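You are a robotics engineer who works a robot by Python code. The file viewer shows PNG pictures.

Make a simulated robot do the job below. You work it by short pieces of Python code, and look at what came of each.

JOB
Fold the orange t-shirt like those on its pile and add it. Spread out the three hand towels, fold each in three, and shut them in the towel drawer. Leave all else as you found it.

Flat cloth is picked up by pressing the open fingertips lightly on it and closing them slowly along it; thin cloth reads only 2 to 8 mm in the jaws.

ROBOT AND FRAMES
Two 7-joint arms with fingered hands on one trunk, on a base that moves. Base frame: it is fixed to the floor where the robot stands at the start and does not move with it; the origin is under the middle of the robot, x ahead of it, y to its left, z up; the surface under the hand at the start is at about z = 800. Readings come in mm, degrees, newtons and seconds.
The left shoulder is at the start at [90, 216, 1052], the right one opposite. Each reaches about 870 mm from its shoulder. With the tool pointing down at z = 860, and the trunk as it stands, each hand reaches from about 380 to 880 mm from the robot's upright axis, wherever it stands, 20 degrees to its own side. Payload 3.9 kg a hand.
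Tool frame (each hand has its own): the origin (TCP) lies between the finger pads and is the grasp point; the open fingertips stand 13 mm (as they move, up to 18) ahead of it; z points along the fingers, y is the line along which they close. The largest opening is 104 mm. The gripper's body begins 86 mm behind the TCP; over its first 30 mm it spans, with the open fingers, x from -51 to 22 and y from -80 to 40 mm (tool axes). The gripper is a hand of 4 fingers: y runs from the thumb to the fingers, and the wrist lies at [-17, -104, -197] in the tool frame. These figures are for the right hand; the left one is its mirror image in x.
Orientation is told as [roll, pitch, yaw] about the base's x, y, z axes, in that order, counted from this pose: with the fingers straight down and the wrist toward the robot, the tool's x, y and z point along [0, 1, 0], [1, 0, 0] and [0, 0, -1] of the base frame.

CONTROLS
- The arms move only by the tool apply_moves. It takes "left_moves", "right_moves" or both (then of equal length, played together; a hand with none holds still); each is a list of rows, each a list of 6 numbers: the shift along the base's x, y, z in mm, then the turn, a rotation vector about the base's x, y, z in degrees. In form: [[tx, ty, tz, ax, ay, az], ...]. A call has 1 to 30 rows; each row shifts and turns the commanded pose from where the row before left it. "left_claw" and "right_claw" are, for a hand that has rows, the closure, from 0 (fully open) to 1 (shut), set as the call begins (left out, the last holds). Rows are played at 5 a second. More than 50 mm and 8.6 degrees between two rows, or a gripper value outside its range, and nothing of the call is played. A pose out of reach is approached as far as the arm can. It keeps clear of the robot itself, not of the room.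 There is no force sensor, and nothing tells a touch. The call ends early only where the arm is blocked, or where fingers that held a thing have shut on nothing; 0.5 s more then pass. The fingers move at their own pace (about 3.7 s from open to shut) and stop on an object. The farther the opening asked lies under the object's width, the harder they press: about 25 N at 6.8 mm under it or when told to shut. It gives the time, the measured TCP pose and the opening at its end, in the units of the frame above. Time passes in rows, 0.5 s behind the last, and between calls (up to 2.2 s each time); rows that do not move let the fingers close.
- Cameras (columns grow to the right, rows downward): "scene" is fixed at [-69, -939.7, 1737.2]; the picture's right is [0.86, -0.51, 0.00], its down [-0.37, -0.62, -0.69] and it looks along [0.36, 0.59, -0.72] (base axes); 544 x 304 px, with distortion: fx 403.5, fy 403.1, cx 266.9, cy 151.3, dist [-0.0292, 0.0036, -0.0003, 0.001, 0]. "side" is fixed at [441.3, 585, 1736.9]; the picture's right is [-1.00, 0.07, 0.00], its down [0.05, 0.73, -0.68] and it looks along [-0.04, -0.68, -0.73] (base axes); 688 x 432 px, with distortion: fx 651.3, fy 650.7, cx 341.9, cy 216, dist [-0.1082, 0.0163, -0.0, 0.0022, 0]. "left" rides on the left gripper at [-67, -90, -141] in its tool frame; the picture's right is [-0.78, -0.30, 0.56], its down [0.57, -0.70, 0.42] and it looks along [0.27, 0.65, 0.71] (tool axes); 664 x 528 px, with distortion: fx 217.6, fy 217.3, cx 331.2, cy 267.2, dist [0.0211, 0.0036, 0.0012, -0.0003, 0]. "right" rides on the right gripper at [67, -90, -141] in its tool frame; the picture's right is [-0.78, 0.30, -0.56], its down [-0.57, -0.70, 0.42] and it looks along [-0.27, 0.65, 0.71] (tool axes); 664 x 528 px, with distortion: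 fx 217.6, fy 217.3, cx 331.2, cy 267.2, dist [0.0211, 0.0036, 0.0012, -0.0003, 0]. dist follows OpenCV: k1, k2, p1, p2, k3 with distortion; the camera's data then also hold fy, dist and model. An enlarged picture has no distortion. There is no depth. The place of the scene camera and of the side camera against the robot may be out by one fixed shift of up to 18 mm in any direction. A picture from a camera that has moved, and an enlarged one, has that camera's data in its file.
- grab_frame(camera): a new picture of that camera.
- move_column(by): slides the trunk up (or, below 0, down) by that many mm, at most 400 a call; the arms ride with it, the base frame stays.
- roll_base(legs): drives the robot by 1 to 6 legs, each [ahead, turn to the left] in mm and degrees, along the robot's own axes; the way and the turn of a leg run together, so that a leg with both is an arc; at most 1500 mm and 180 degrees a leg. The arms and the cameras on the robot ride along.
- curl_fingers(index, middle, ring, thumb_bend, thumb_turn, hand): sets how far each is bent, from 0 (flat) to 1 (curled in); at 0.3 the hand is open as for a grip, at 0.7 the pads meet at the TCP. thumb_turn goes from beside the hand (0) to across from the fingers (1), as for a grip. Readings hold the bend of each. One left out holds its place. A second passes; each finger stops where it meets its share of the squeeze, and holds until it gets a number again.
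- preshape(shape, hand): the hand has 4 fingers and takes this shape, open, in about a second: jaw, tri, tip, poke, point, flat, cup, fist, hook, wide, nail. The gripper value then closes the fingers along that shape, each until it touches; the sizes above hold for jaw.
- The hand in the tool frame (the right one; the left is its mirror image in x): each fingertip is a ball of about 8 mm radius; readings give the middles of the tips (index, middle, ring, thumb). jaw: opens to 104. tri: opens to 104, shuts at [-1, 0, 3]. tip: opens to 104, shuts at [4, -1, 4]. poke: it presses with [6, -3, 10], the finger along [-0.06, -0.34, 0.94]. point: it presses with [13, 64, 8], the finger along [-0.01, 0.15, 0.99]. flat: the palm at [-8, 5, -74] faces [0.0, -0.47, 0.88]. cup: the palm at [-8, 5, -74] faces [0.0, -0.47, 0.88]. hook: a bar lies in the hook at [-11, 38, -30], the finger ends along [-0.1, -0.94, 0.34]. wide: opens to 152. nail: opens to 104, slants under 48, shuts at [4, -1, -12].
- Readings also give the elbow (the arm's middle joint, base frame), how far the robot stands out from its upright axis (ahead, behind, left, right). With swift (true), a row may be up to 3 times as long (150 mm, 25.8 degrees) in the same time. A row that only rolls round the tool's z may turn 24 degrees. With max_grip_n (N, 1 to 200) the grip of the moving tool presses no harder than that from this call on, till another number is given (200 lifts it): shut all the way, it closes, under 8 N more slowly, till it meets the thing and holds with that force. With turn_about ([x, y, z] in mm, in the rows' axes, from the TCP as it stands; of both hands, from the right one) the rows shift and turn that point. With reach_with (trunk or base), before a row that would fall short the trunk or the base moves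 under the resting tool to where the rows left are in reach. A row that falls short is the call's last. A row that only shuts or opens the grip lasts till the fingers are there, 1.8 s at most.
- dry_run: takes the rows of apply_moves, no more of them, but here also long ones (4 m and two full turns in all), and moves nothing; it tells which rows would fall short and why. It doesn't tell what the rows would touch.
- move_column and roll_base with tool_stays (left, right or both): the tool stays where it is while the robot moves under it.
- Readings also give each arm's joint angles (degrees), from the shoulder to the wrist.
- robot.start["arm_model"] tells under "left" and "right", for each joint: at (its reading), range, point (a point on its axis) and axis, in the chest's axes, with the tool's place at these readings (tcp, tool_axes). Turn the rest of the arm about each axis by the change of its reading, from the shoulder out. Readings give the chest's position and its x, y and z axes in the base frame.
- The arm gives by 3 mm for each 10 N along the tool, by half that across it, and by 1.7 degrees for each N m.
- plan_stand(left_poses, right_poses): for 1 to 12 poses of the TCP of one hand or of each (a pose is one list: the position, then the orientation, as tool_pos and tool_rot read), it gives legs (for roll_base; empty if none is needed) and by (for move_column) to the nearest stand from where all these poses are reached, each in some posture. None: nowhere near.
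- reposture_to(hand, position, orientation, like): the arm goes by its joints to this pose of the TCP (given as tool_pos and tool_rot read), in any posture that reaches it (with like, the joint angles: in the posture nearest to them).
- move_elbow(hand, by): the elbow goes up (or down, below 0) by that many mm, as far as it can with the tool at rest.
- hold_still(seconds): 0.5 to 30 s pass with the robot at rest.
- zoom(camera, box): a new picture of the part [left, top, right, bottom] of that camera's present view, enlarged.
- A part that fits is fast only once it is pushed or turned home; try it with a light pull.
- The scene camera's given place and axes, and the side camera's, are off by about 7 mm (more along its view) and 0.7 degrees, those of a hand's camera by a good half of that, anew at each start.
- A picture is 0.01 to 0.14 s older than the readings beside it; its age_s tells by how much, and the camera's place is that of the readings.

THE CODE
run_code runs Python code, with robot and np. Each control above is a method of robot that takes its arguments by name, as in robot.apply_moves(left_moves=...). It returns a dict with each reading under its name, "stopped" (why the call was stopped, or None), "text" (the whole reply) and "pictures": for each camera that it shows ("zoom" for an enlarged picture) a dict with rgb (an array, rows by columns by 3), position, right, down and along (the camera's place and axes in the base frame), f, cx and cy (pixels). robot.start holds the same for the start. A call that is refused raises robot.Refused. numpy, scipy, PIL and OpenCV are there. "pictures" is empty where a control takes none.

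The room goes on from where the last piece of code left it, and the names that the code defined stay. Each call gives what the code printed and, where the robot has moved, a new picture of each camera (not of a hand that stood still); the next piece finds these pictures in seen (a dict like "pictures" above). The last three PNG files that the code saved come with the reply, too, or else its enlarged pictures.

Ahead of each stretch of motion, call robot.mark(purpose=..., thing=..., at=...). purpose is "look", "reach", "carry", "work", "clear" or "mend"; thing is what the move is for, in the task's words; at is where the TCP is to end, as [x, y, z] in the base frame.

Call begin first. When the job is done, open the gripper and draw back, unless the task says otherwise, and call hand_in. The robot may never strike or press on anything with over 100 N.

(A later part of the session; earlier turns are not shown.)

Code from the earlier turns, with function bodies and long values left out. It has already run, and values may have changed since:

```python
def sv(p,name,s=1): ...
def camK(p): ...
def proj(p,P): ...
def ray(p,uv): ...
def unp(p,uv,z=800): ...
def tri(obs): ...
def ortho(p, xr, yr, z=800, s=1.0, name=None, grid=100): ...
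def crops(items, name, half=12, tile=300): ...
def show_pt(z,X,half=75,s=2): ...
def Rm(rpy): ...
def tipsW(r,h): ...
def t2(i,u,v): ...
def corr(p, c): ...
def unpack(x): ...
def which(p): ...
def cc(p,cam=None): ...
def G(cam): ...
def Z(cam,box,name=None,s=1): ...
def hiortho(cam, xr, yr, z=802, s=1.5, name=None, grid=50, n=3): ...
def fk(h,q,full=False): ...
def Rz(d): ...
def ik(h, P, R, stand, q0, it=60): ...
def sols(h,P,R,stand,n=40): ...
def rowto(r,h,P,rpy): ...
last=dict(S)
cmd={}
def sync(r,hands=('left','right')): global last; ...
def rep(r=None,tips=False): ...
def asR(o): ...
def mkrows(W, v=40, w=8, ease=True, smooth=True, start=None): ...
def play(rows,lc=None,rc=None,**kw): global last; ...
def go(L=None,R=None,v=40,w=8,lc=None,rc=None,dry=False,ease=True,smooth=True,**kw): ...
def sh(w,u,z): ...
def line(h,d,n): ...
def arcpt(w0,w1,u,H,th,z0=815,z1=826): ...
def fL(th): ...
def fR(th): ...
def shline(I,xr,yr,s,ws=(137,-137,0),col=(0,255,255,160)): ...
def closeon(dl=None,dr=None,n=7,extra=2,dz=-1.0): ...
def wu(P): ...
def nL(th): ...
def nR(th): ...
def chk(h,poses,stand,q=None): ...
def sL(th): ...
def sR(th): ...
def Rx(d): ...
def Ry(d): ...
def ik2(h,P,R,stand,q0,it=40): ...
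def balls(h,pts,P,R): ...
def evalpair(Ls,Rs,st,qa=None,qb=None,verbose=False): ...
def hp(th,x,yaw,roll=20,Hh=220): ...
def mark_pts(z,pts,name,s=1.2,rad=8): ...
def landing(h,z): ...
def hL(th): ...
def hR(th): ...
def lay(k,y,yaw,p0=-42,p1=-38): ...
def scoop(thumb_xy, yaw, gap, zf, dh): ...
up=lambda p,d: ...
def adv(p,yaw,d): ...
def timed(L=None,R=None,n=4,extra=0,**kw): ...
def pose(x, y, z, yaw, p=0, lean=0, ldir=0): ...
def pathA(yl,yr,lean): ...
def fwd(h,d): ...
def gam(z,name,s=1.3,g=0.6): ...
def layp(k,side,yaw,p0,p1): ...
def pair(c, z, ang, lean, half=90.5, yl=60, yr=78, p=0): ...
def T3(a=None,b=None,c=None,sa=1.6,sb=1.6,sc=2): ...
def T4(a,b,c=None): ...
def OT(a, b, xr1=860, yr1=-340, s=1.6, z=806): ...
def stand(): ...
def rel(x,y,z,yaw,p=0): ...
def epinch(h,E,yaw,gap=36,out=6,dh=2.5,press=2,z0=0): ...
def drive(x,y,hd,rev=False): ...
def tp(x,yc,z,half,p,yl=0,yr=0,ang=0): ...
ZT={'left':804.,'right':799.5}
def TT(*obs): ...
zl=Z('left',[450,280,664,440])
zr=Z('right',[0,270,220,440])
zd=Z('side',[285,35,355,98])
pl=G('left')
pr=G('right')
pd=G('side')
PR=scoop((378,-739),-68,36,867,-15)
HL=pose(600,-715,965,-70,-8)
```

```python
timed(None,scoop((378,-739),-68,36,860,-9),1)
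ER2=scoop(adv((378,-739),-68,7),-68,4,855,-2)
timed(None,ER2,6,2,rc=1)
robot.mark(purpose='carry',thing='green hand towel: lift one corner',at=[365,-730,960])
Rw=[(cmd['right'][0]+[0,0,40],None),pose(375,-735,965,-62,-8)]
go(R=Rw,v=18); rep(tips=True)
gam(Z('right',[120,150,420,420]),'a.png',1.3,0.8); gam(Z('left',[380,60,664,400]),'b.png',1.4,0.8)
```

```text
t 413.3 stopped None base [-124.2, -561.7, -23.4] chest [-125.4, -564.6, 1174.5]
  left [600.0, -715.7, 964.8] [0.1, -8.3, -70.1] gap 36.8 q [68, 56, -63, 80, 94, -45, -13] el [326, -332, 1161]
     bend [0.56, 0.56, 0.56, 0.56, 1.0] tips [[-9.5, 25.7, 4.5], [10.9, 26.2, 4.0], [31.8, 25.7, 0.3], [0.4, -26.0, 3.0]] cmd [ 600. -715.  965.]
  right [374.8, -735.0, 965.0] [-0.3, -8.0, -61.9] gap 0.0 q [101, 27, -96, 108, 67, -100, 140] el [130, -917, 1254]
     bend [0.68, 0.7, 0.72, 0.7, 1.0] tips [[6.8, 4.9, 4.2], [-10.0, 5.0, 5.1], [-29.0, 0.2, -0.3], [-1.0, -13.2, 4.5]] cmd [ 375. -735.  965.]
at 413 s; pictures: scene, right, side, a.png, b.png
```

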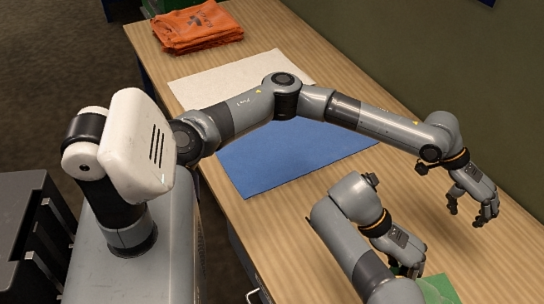

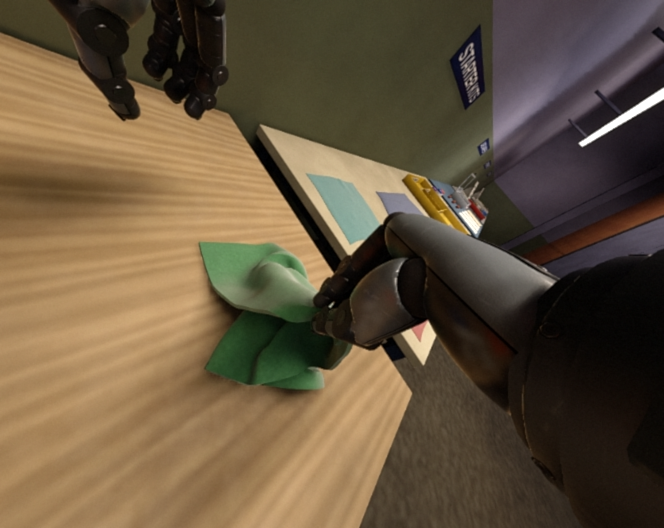

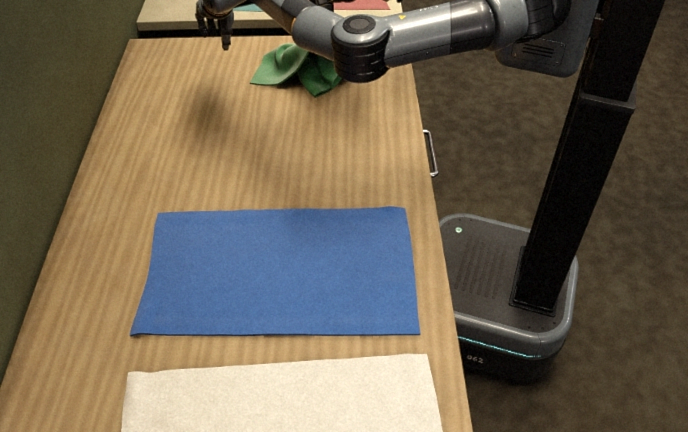

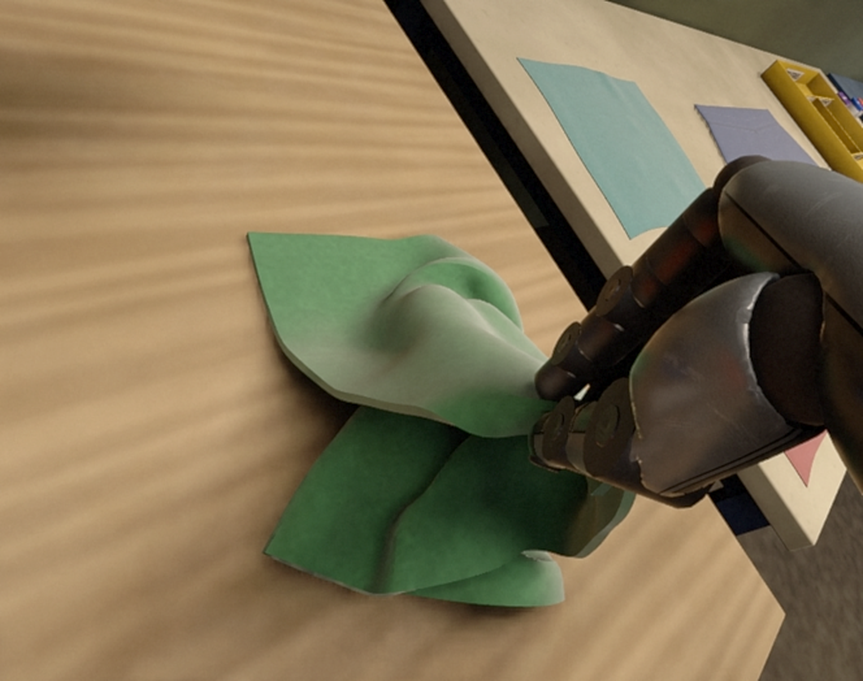

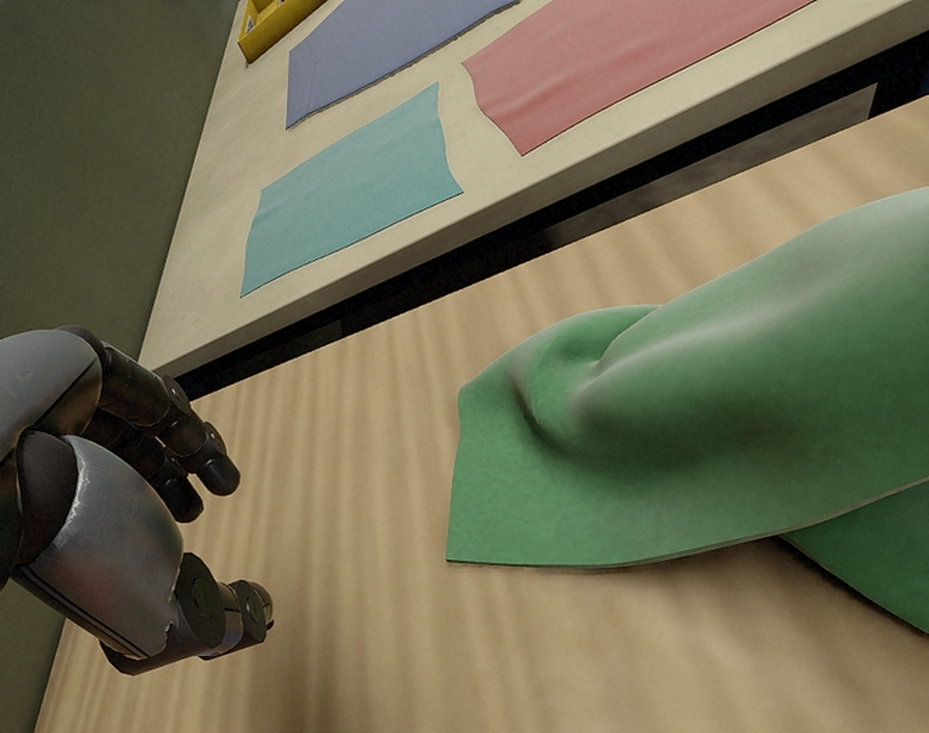

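```python
pl=G('left');pr=G('right');pd=G('side')
print('G2',tri([(pr,(199,242)),(pd,(250,82))]))
zl=Z('left',[380,60,664,400]); ortho(zl,(420,620),(-880,-700),806,4,'a.png',20); ortho(pr,(420,620),(-880,-700),806,4,'b.png',20)
```

```text
G2 (array([ 552. , -754.4,  812.8]), [0.4, 0.4])
at 413 s; pictures: a.png, b.png
```

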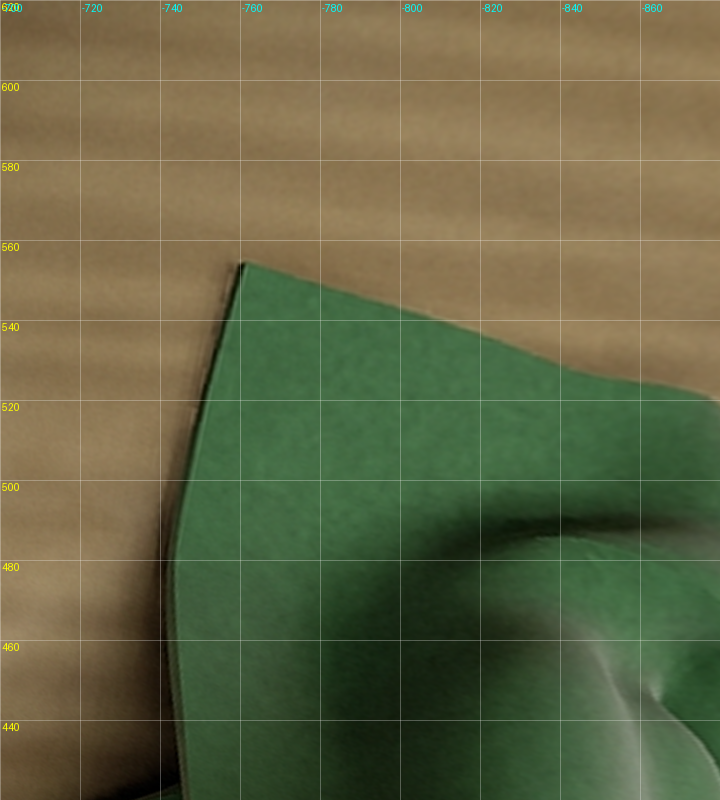

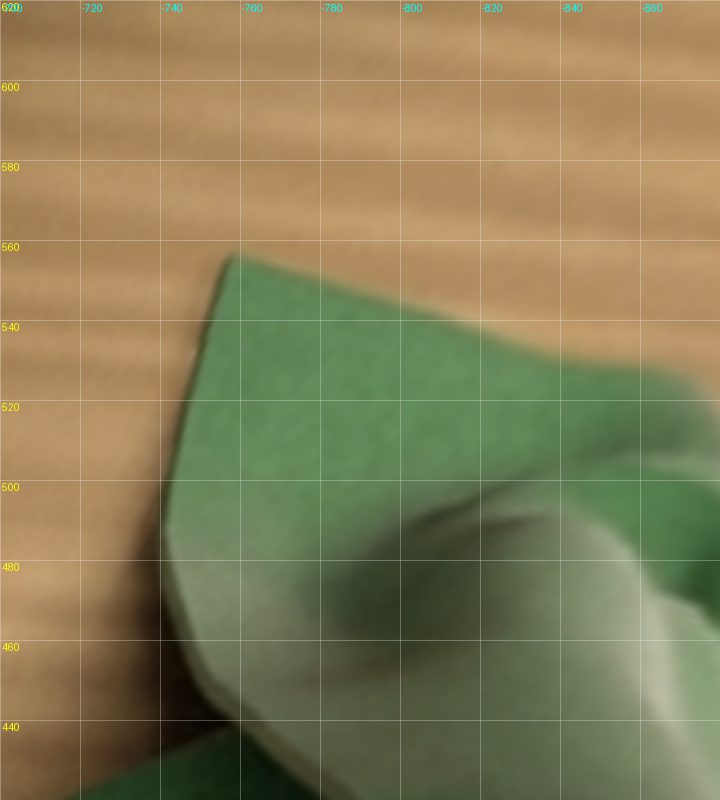

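```python
PL=scoop((526,-739),-95,36,ZT['left']+8+3-2.5,-2.5)
print(evalpair([up(PL,50),PL],[cmd['right']]*2,stand(),last['left_joint angles'],last['right_joint angles'],True)[:2])
_=go(L=[up(PL,60),up(PL,18),PL],v=25,dry=True)
```

```text
L [ 524 -765  865] [ 59  38 -53  72  93 -57 -40] e0 elz1086 | R [ 375 -735  965] [ 100   28  -95  109   66 -101  140] e0 elz1250 | m14 clr22
 L [ 524 -765  815] [ 56  34 -53  66  92 -55 -45] e0 elz1066 | R [ 375 -735  965] [ 100   28  -95  109   66 -101  140] e0 elz1249 | m14 clr32
(np.float64(14.121104949784652), np.float64(21.56122678482656))
9 rows: every row is in reach
left fingertips at the last pose, as now bent (base frame): [[512.0, -790.0, 813.0], [532.0, -792.0, 813.0], [553.0, -793.0, 816.0], [526.0, -738.0, 810.0]]
at 413 s; pictures: scene, side
```

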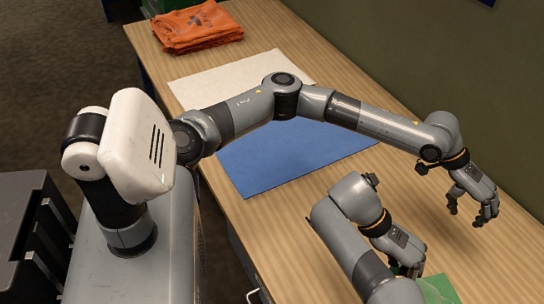

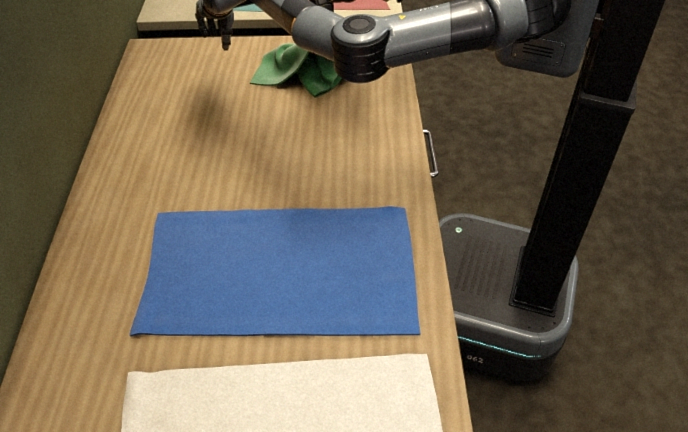

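```python
robot.mark(purpose='reach',thing='green hand towel: second corner',at=PL[0].round().tolist())
go(L=[(PL[0]+[12,5,65],PL[1]),up(PL,18),PL],v=24); rep(tips=True); print(tipsW(last,'left').round(1))
gam(Z('left',[270,230,430,380]),'a.png',1.2,0.7)
```

```text
t 415.5 stopped None base [-124.2, -561.7, -23.4] chest [-126.7, -564.3, 1175.6]
  left [523.5, -764.7, 818.6] [0.1, -4.3, -94.8] gap 36.8 q [61, 38, -62, 66, 101, -50, -46] el [318, -397, 1091]
     bend [0.56, 0.56, 0.56, 0.56, 1.0] tips [[-9.5, 25.7, 4.5], [10.9, 26.2, 4.0], [31.8, 25.7, 0.3], [0.7, -25.7, 3.2]] cmd [ 523.8 -764.6  814.8]
  right [373.7, -734.5, 965.8] [-0.2, -8.1, -62.0] gap 0.0 q [101, 27, -96, 108, 67, -100, 140] el [130, -916, 1255]
     bend [0.68, 0.7, 0.72, 0.7, 1.0] tips [[6.8, 4.9, 4.2], [-10.0, 5.0, 5.1], [-29.0, 0.2, -0.3], [-1.0, -13.2, 4.5]] cmd [ 375. -735.  965.]
[[ 511.9 -789.8  816. ]
 [ 532.2 -791.9  816.6]
 [ 553.  -792.9  820.3]
 [ 526.3 -739.5  813.5]]
at 416 s; pictures: scene, left, side, a.png
```

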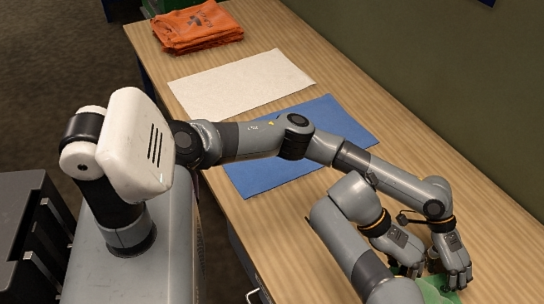

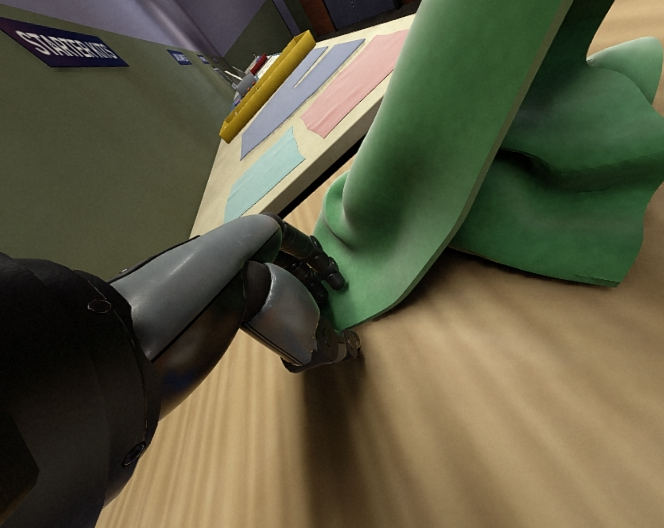

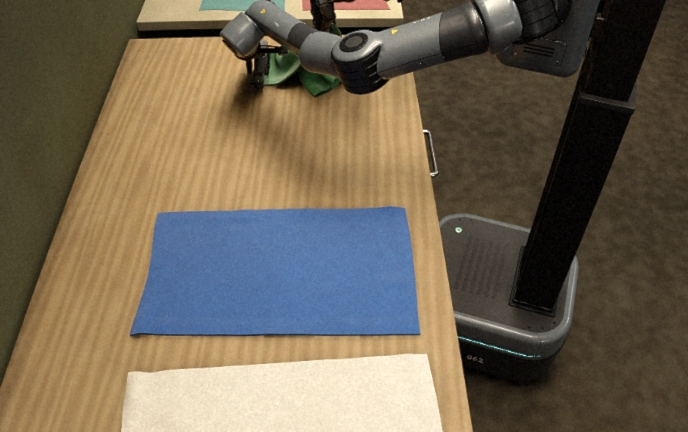

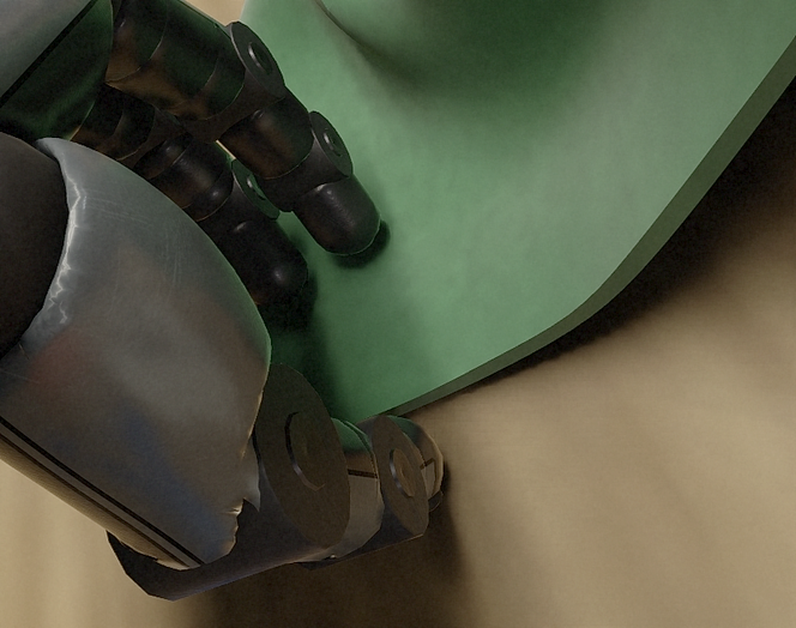

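```python
timed(scoop((526,-739),-95,36,811,-0.5),None,1)
play({'left':np.r_[line('left',fwd('left',7),6),np.zeros((2,6))]},lc=1)
robot.mark(purpose='carry',thing='green hand towel: lift it to spread it',at=[560,-740,960])
go(L=[(cmd['left'][0]+[3,2,45],None),pose(575,-725,955,-85,-6)],v=22); rep(tips=True)
gam(Z('left',[270,130,664,440]),'a.png',1.2,0.7); gam(Z('right',[0,0,420,420]),'b.png',1.3,0.8)
```

```text
t 420.5 stopped None base [-124.2, -561.7, -23.4] chest [-125.3, -564.5, 1175.6]
  left [574.9, -725.2, 955.2] [0.0, -6.2, -85.3] gap 0.0 q [68, 51, -59, 74, 104, -54, -34] el [329, -353, 1154]
     bend [0.7, 0.71, 0.72, 0.7, 1.0] tips [[-6.8, 5.2, 4.7], [10.6, 4.4, 3.4], [29.1, 0.9, 1.1], [1.2, -8.8, 3.3]] cmd [ 575. -725.  955.]
  right [375.0, -734.8, 965.5] [-0.3, -8.0, -62.0] gap 0.0 q [101, 27, -96, 108, 67, -100, 140] el [130, -916, 1255]
     bend [0.68, 0.7, 0.72, 0.7, 1.0] tips [[6.8, 4.9, 4.2], [-10.0, 5.0, 5.1], [-29.0, 0.2, -0.3], [-1.0, -13.2, 4.5]] cmd [ 375. -735.  965.]
at 421 s; pictures: scene, left, side, a.png, b.png
```

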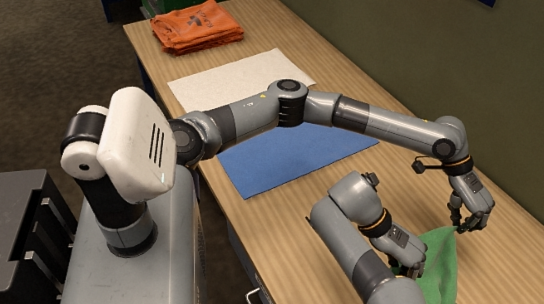

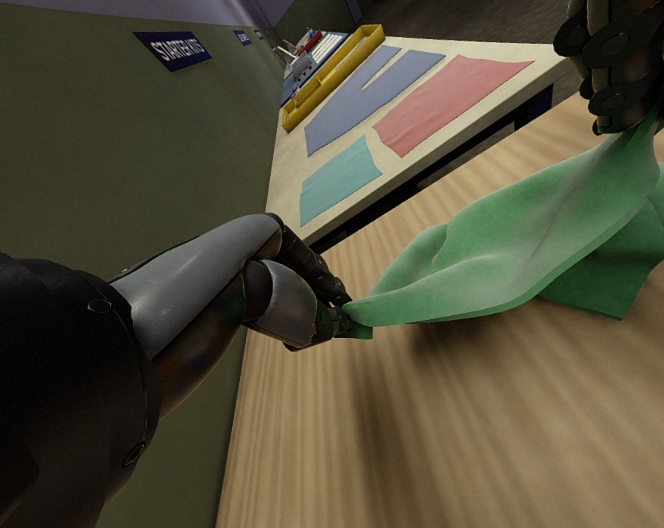

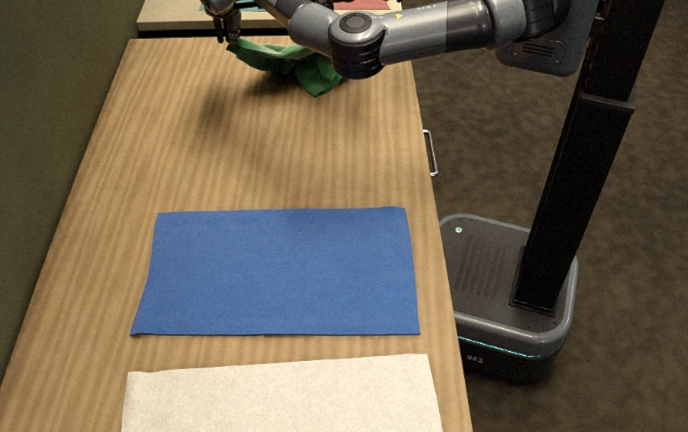

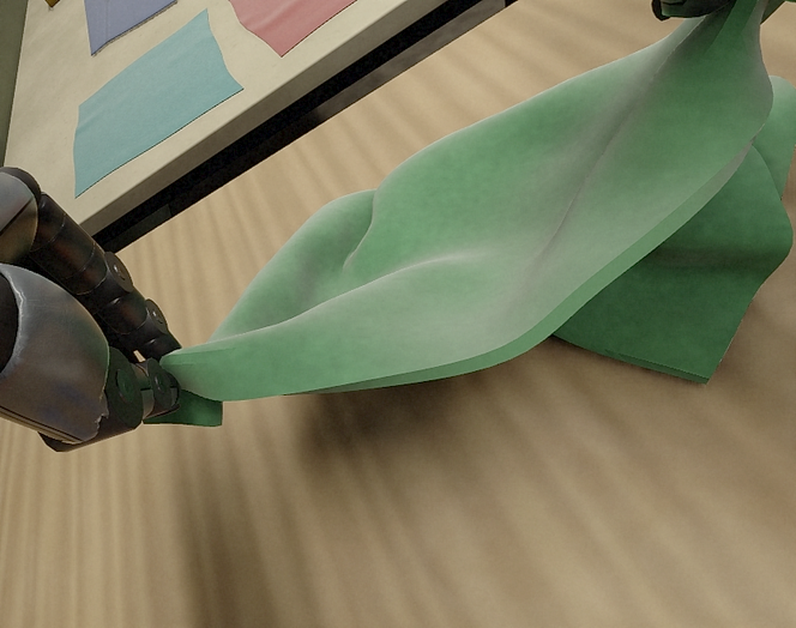

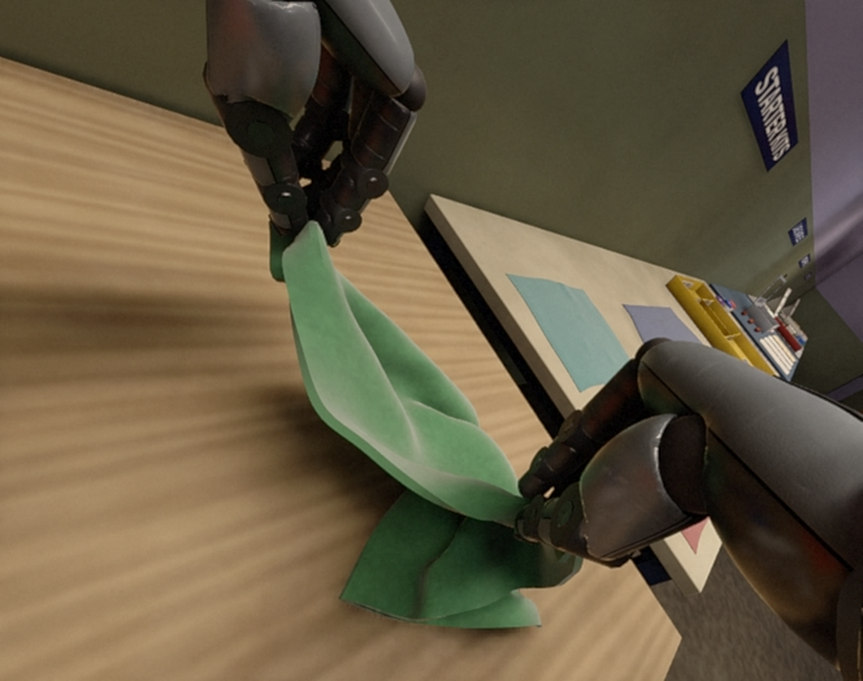

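```python
W=[tp(455,-755,1080,110,-14,-6,12,-66),tp(435,-780,1220,114,-28,-10,10,-40),tp(420,-795,1330,116,-38,-10,10,-23.4)]
print(evalpair([w[0] for w in W],[w[1] for w in W],stand(),last['left_joint angles'],last['right_joint angles'],True)[:2])
_=go(L=[w[0] for w in W],R=[w[1] for w in W],v=32,w=6,dry=True)
go(L=[w[0] for w in W],R=[w[1] for w in W],v=32,w=6); rep()
sv(G('side'),'b.png',1.5)
```

```text
L [ 555 -710 1080] [ 64  62 -46  96  88 -53  -4] e0 elz1168 | R [ 355 -800 1080] [ 109   46  -92  122   67 -102  125] e0 elz1317 | m13 clr56
 L [ 508 -693 1220] [ 66  75 -41 120  59 -55  41] e0 elz1210 | R [ 362 -867 1220] [ 88  64 -62 130  43 -97  84] e0 elz1259 | m14 clr67
 L [ 466 -689 1330] [ 80  71 -42 125  46 -78  60] e0 elz1246 | R [ 374 -901 1330] [ 80  71 -42 125  46 -78  60] e0 elz1247 | m19 clr71
(np.float64(12.77070157112604), np.float64(56.078909762651264))
14 rows: every row is in reach
left fingertips at the last pose, as now bent (base frame): [[468.0, -699.0, 1329.0], [476.0, -683.0, 1332.0], [481.0, -665.0, 1333.0], [462.0, -685.0, 1323.0]]
right fingertips at the last pose, as now bent (base frame): [[382.0, -896.0, 1329.0], [378.0, -913.0, 1331.0], [366.0, -929.0, 1334.0], [366.0, -900.0, 1320.0]]
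t 424.1 stopped None base [-124.2, -561.7, -23.4] chest [-125.4, -564.8, 1175.2]
  left [466.3, -689.0, 1331.1] [7.8, -37.5, -36.1] gap 0.0 q [87, 78, -51, 126, 49, -72, 64] el [284, -259, 1276]
  right [373.4, -900.8, 1330.9] [-7.8, -37.1, -10.7] gap 0.0 q [117, 83, -84, 127, 53, -61, 73] el [-104, -1050, 1343]
at 424 s; pictures: scene, right, left, side, b.png
```

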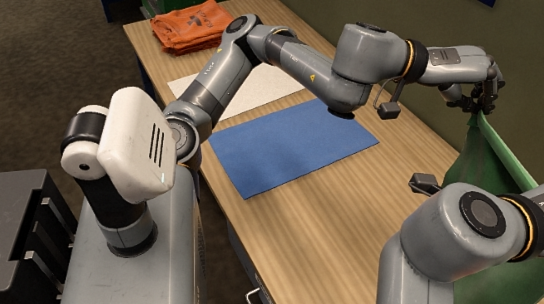

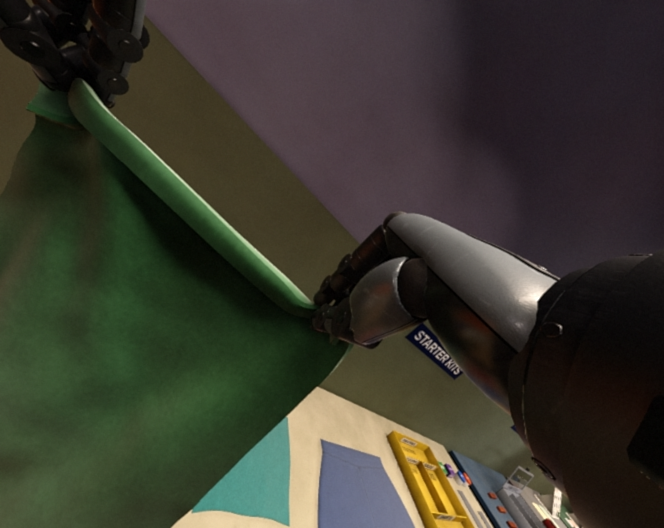

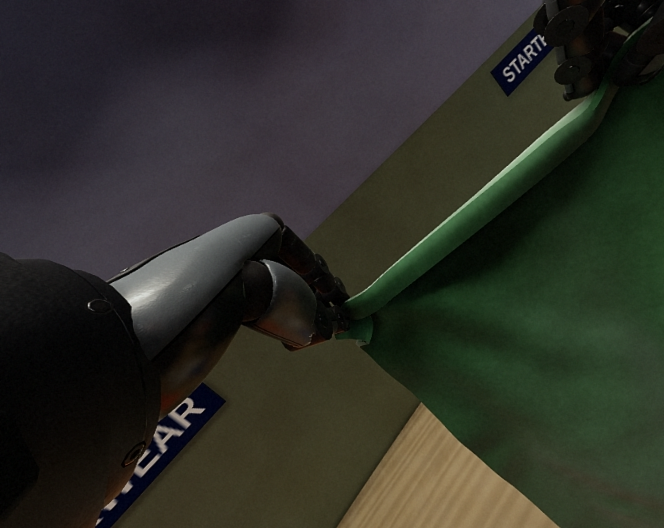

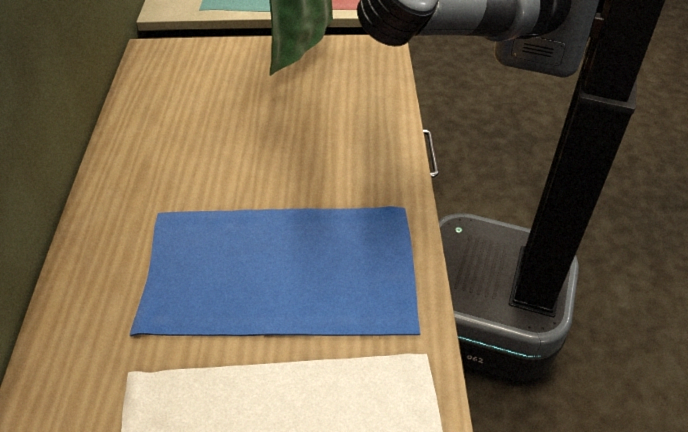

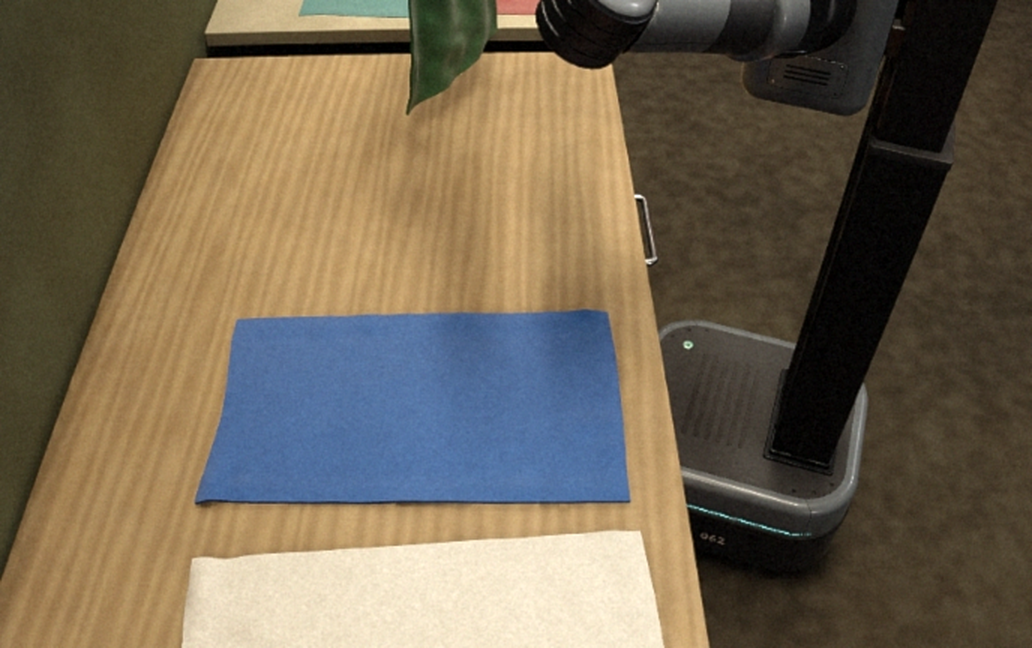

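```python
robot.mark(purpose='carry',thing='green hand towel to a free part of the table',at=[60,-450,1330])
r=robot.roll_base(legs=[[0,21.4],[-410,0]]); sync(r); s=stand(); print(s)
hd=s[2]; c=np.array(s[:2])+595*np.array([np.cos(np.radians(hd)),np.sin(np.radians(hd))]); print(c)
sv(G('side'),'a.png',1.5)
W=[tp(c[0],c[1]+10,1130,116,-22,-10,10,hd),tp(c[0]+4,c[1]+10,955,116,-8,-8,8,hd)]
robot.mark(purpose='work',thing='green hand towel: spread it out',at=[700,-450,820])
go(L=[w[0] for w in W],R=[w[1] for w in W],v=45,w=6)
r=robot.roll_base(legs=[[500,0]]); sync(r); rep()
sv(G('side'),'b.png',1.5)
```

```text
(-522.9, -548.5, -2.6, 1175.4)
[  71.49 -575.49]
t 434.6 stopped None base [-25.3, -567.8, -2.3] chest [-26.8, -569.2, 1174.7]
  left [579.3, -467.5, 954.0] [1.2, -7.8, -10.4] gap 0.0 q [61, 68, -71, 122, 35, -62, 74] el [263, -138, 1159]
  right [571.1, -699.0, 953.7] [-1.1, -7.8, 6.0] gap 0.0 q [89, 68, -102, 121, 37, -52, 90] el [250, -998, 1245]
at 435 s; pictures: scene, right, left, side, a.png, b.png
```

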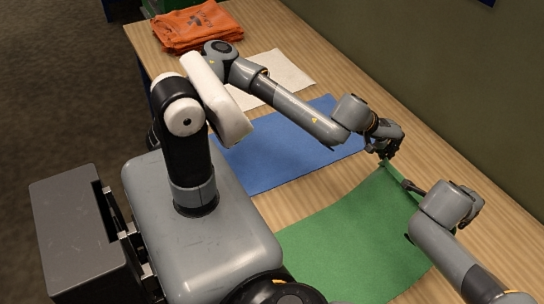

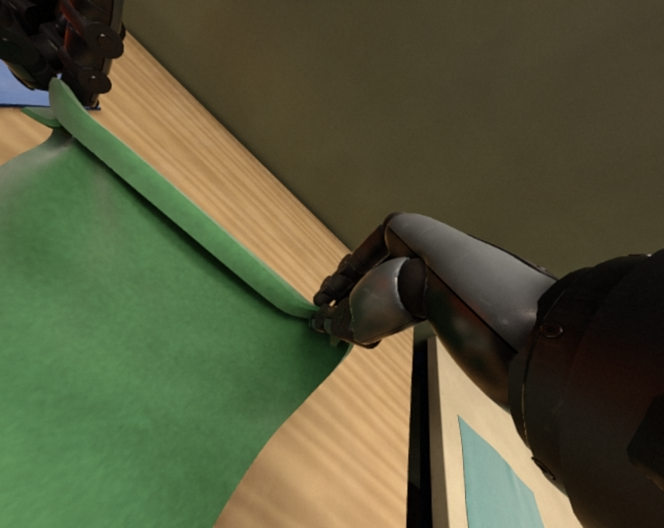

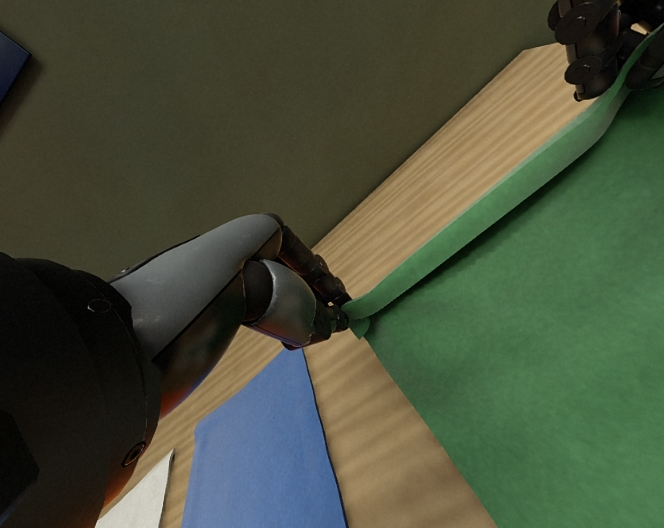

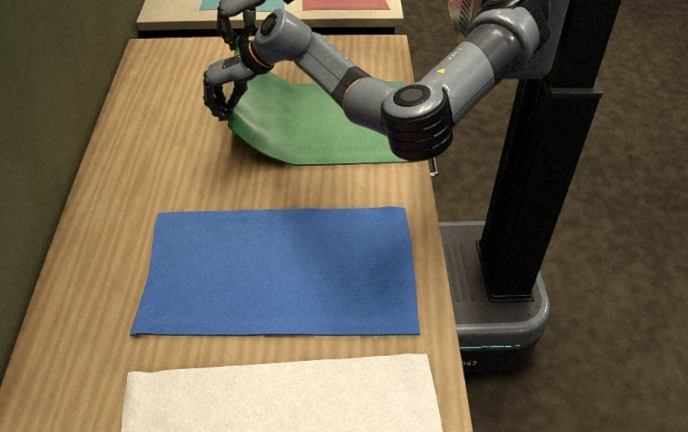

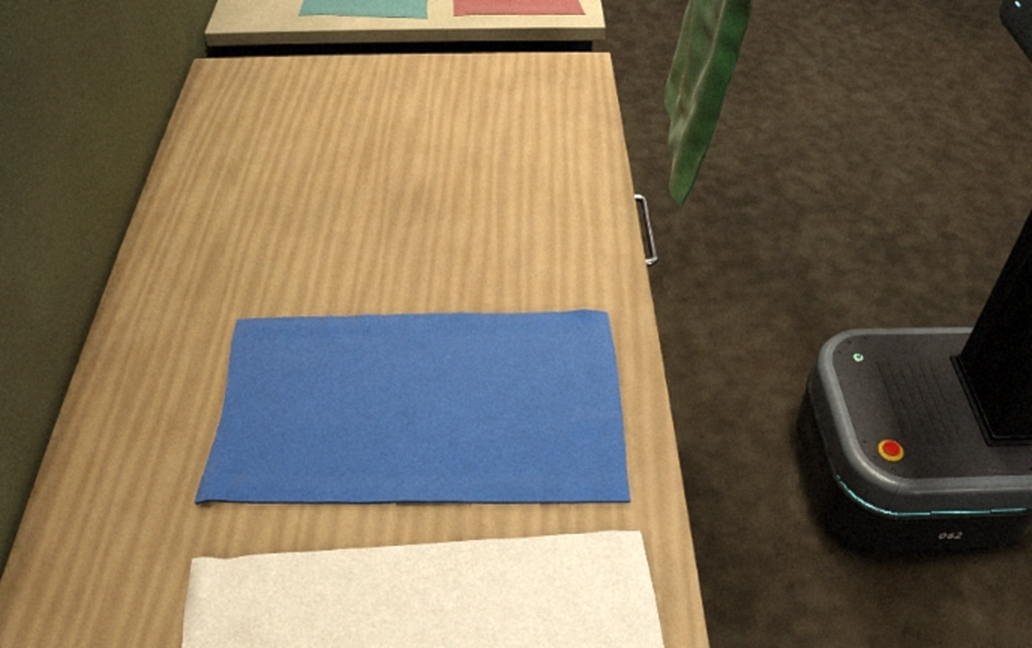

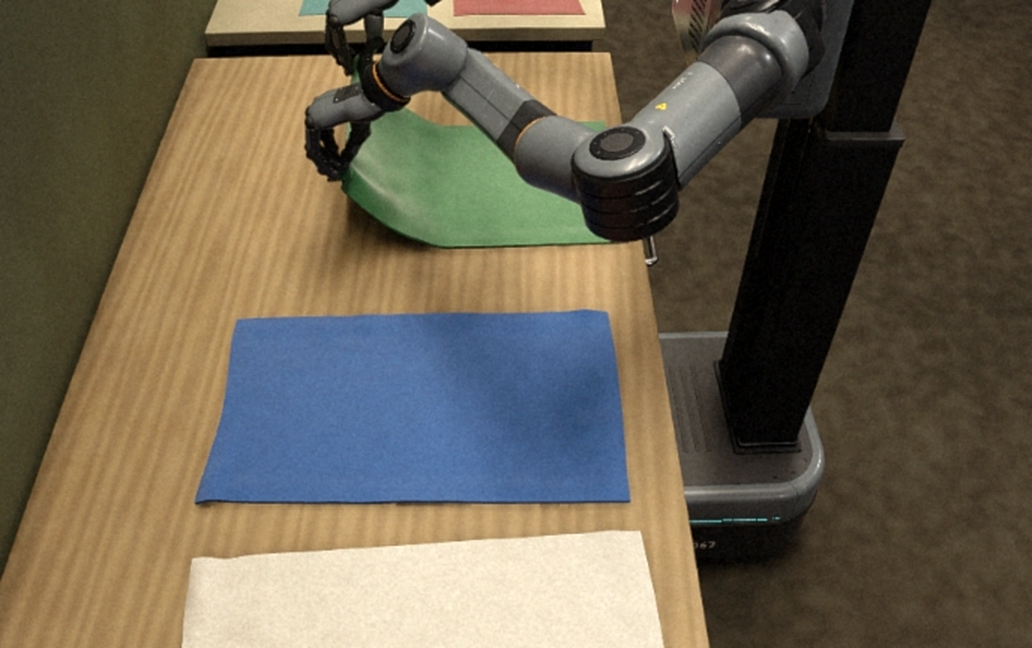

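```python
rep(tips=True)
import inspect
hiortho('side',(100,900),(-1000,-300),803,1.2,'a.png',50,3)
```

```text
t 434.6 stopped None base [-25.3, -567.8, -2.3] chest [-26.8, -569.2, 1174.7]
  left [579.3, -467.5, 954.0] [1.2, -7.8, -10.4] gap 0.0 q [61, 68, -71, 122, 35, -62, 74] el [263, -138, 1159]
     bend [0.69, 0.73, 0.72, 0.71, 1.0] tips [[-7.5, 5.8, 5.1], [11.2, 0.0, 1.2], [29.1, 0.9, 1.1], [2.2, -6.6, 2.8]] cmd [ 579.3 -467.5  954. ]
  right [571.1, -699.0, 953.7] [-1.1, -7.8, 6.0] gap 0.0 q [89, 68, -102, 121, 37, -52, 90] el [250, -998, 1245]
     bend [0.67, 0.7, 0.72, 0.7, 1.0] tips [[7.4, 5.8, 4.1], [-10.0, 5.0, 5.1], [-29.0, 0.2, -0.3], [2.2, -12.4, 3.8]] cmd [ 571.1 -699.   953.7]
at 435 s; pictures: a.png
```

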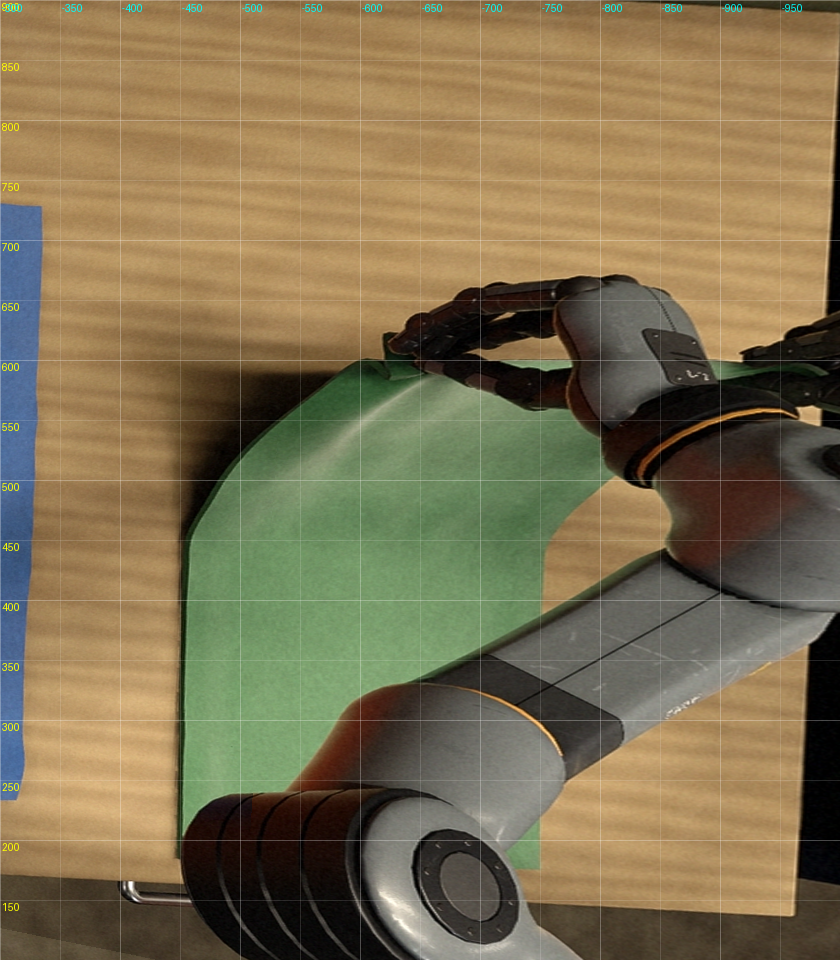

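```python
robot.mark(purpose='work',thing='green hand towel: spread it out',at=[700,-588,816])
A=tp(665,-587,882,116,0,-4,4,-2.3); B=tp(700,-588,820,116,4,0,0,-2.3); B=(B[0],up(B[1],-4))
go(L=[A[0],B[0]],R=[A[1],B[1]],v=25,dry=True)
go(L=[A[0],B[0]],R=[A[1],B[1]],v=25); rep()
hiortho('side',(100,900),(-1000,-300),803,1.2,'a.png',50,3)
```

```text
9 rows: every row is in reach
left fingertips at the last pose, as now bent (base frame): [[709.0, -480.0, 815.0], [704.0, -462.0, 820.0], [705.0, -444.0, 820.0], [696.0, -471.0, 818.0]]
right fingertips at the last pose, as now bent (base frame): [[700.0, -697.0, 811.0], [699.0, -715.0, 811.0], [693.0, -733.0, 817.0], [682.0, -702.0, 814.0]]
t 437.7 stopped None base [-25.4, -567.8, -2.4] chest [-28.8, -569.1, 1174.9]
  left [703.1, -472.6, 821.0] [-0.2, 3.9, -2.2] gap 0.0 q [65, 38, -77, 71, 49, -52, 60] el [331, -258, 1101]
  right [693.8, -703.9, 819.4] [0.4, 3.9, -2.2] gap 0.0 q [81, 37, -103, 71, 62, -41, 72] el [327, -885, 1163]
at 439 s; pictures: scene, right, left, side, a.png
```

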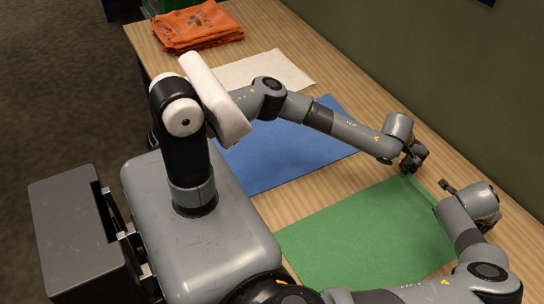

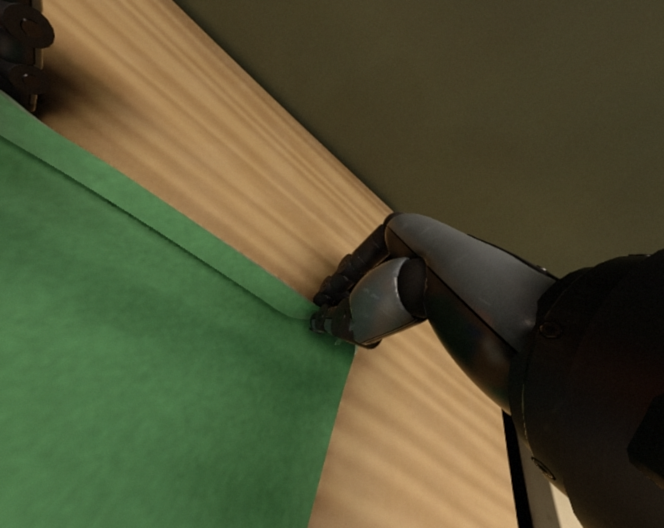

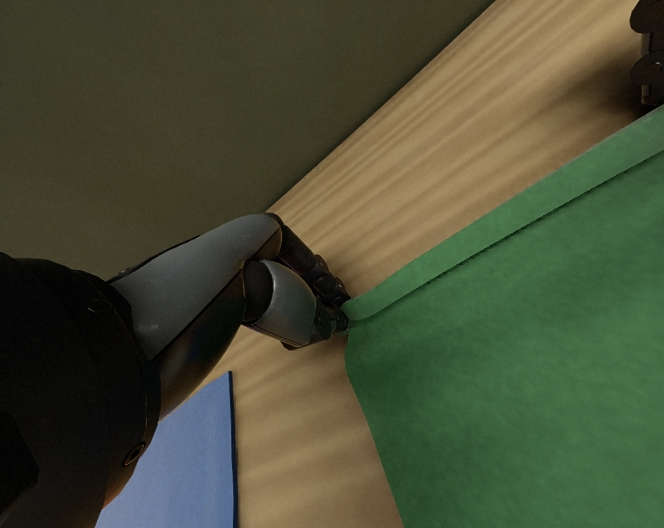

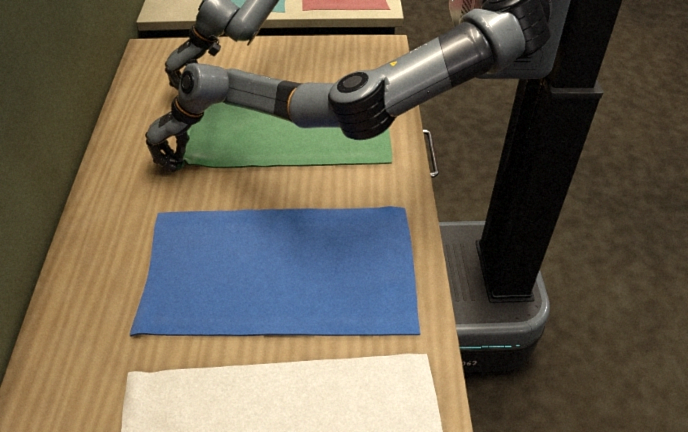

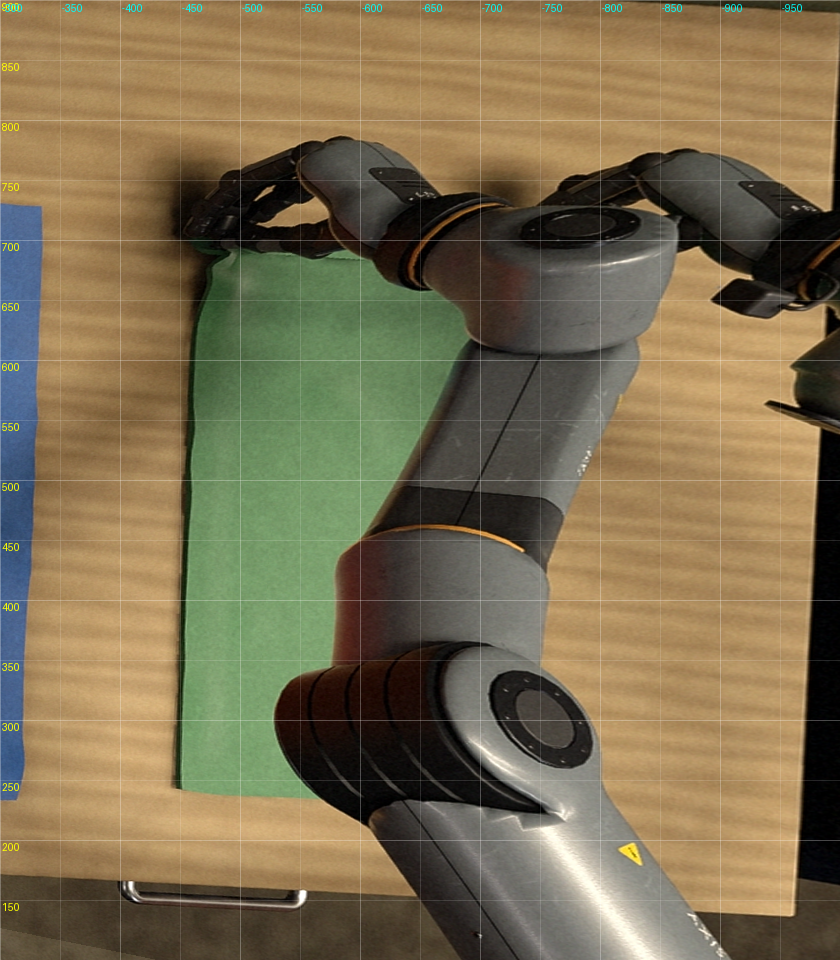

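```python
robot.mark(purpose='clear',thing='green hand towel',at=[712,-588,860])
play({h:line(h,fwd(h,12)+[0,0,2],6) for h in ('left','right')},lc=1-36/104,rc=1-36/104)
play({h:line(h,fwd(h,6)+[0,0,40],3) for h in ('left','right')}); rep()
hiortho('side',(100,900),(-1000,-300),803,1.2,'a.png',50,3)
```

```text
t 442.0 stopped None base [-25.4, -567.8, -2.3] chest [-27.2, -568.9, 1174.6]
  left [721.4, -473.3, 862.5] [-0.2, 4.0, -2.2] gap 36.2 q [68, 38, -75, 69, 54, -56, 56] el [338, -265, 1118]
  right [712.8, -704.9, 858.4] [0.2, 4.0, -2.1] gap 36.2 q [85, 37, -102, 69, 69, -43, 66] el [331, -878, 1182]
at 442 s; pictures: scene, right, left, side, a.png
```

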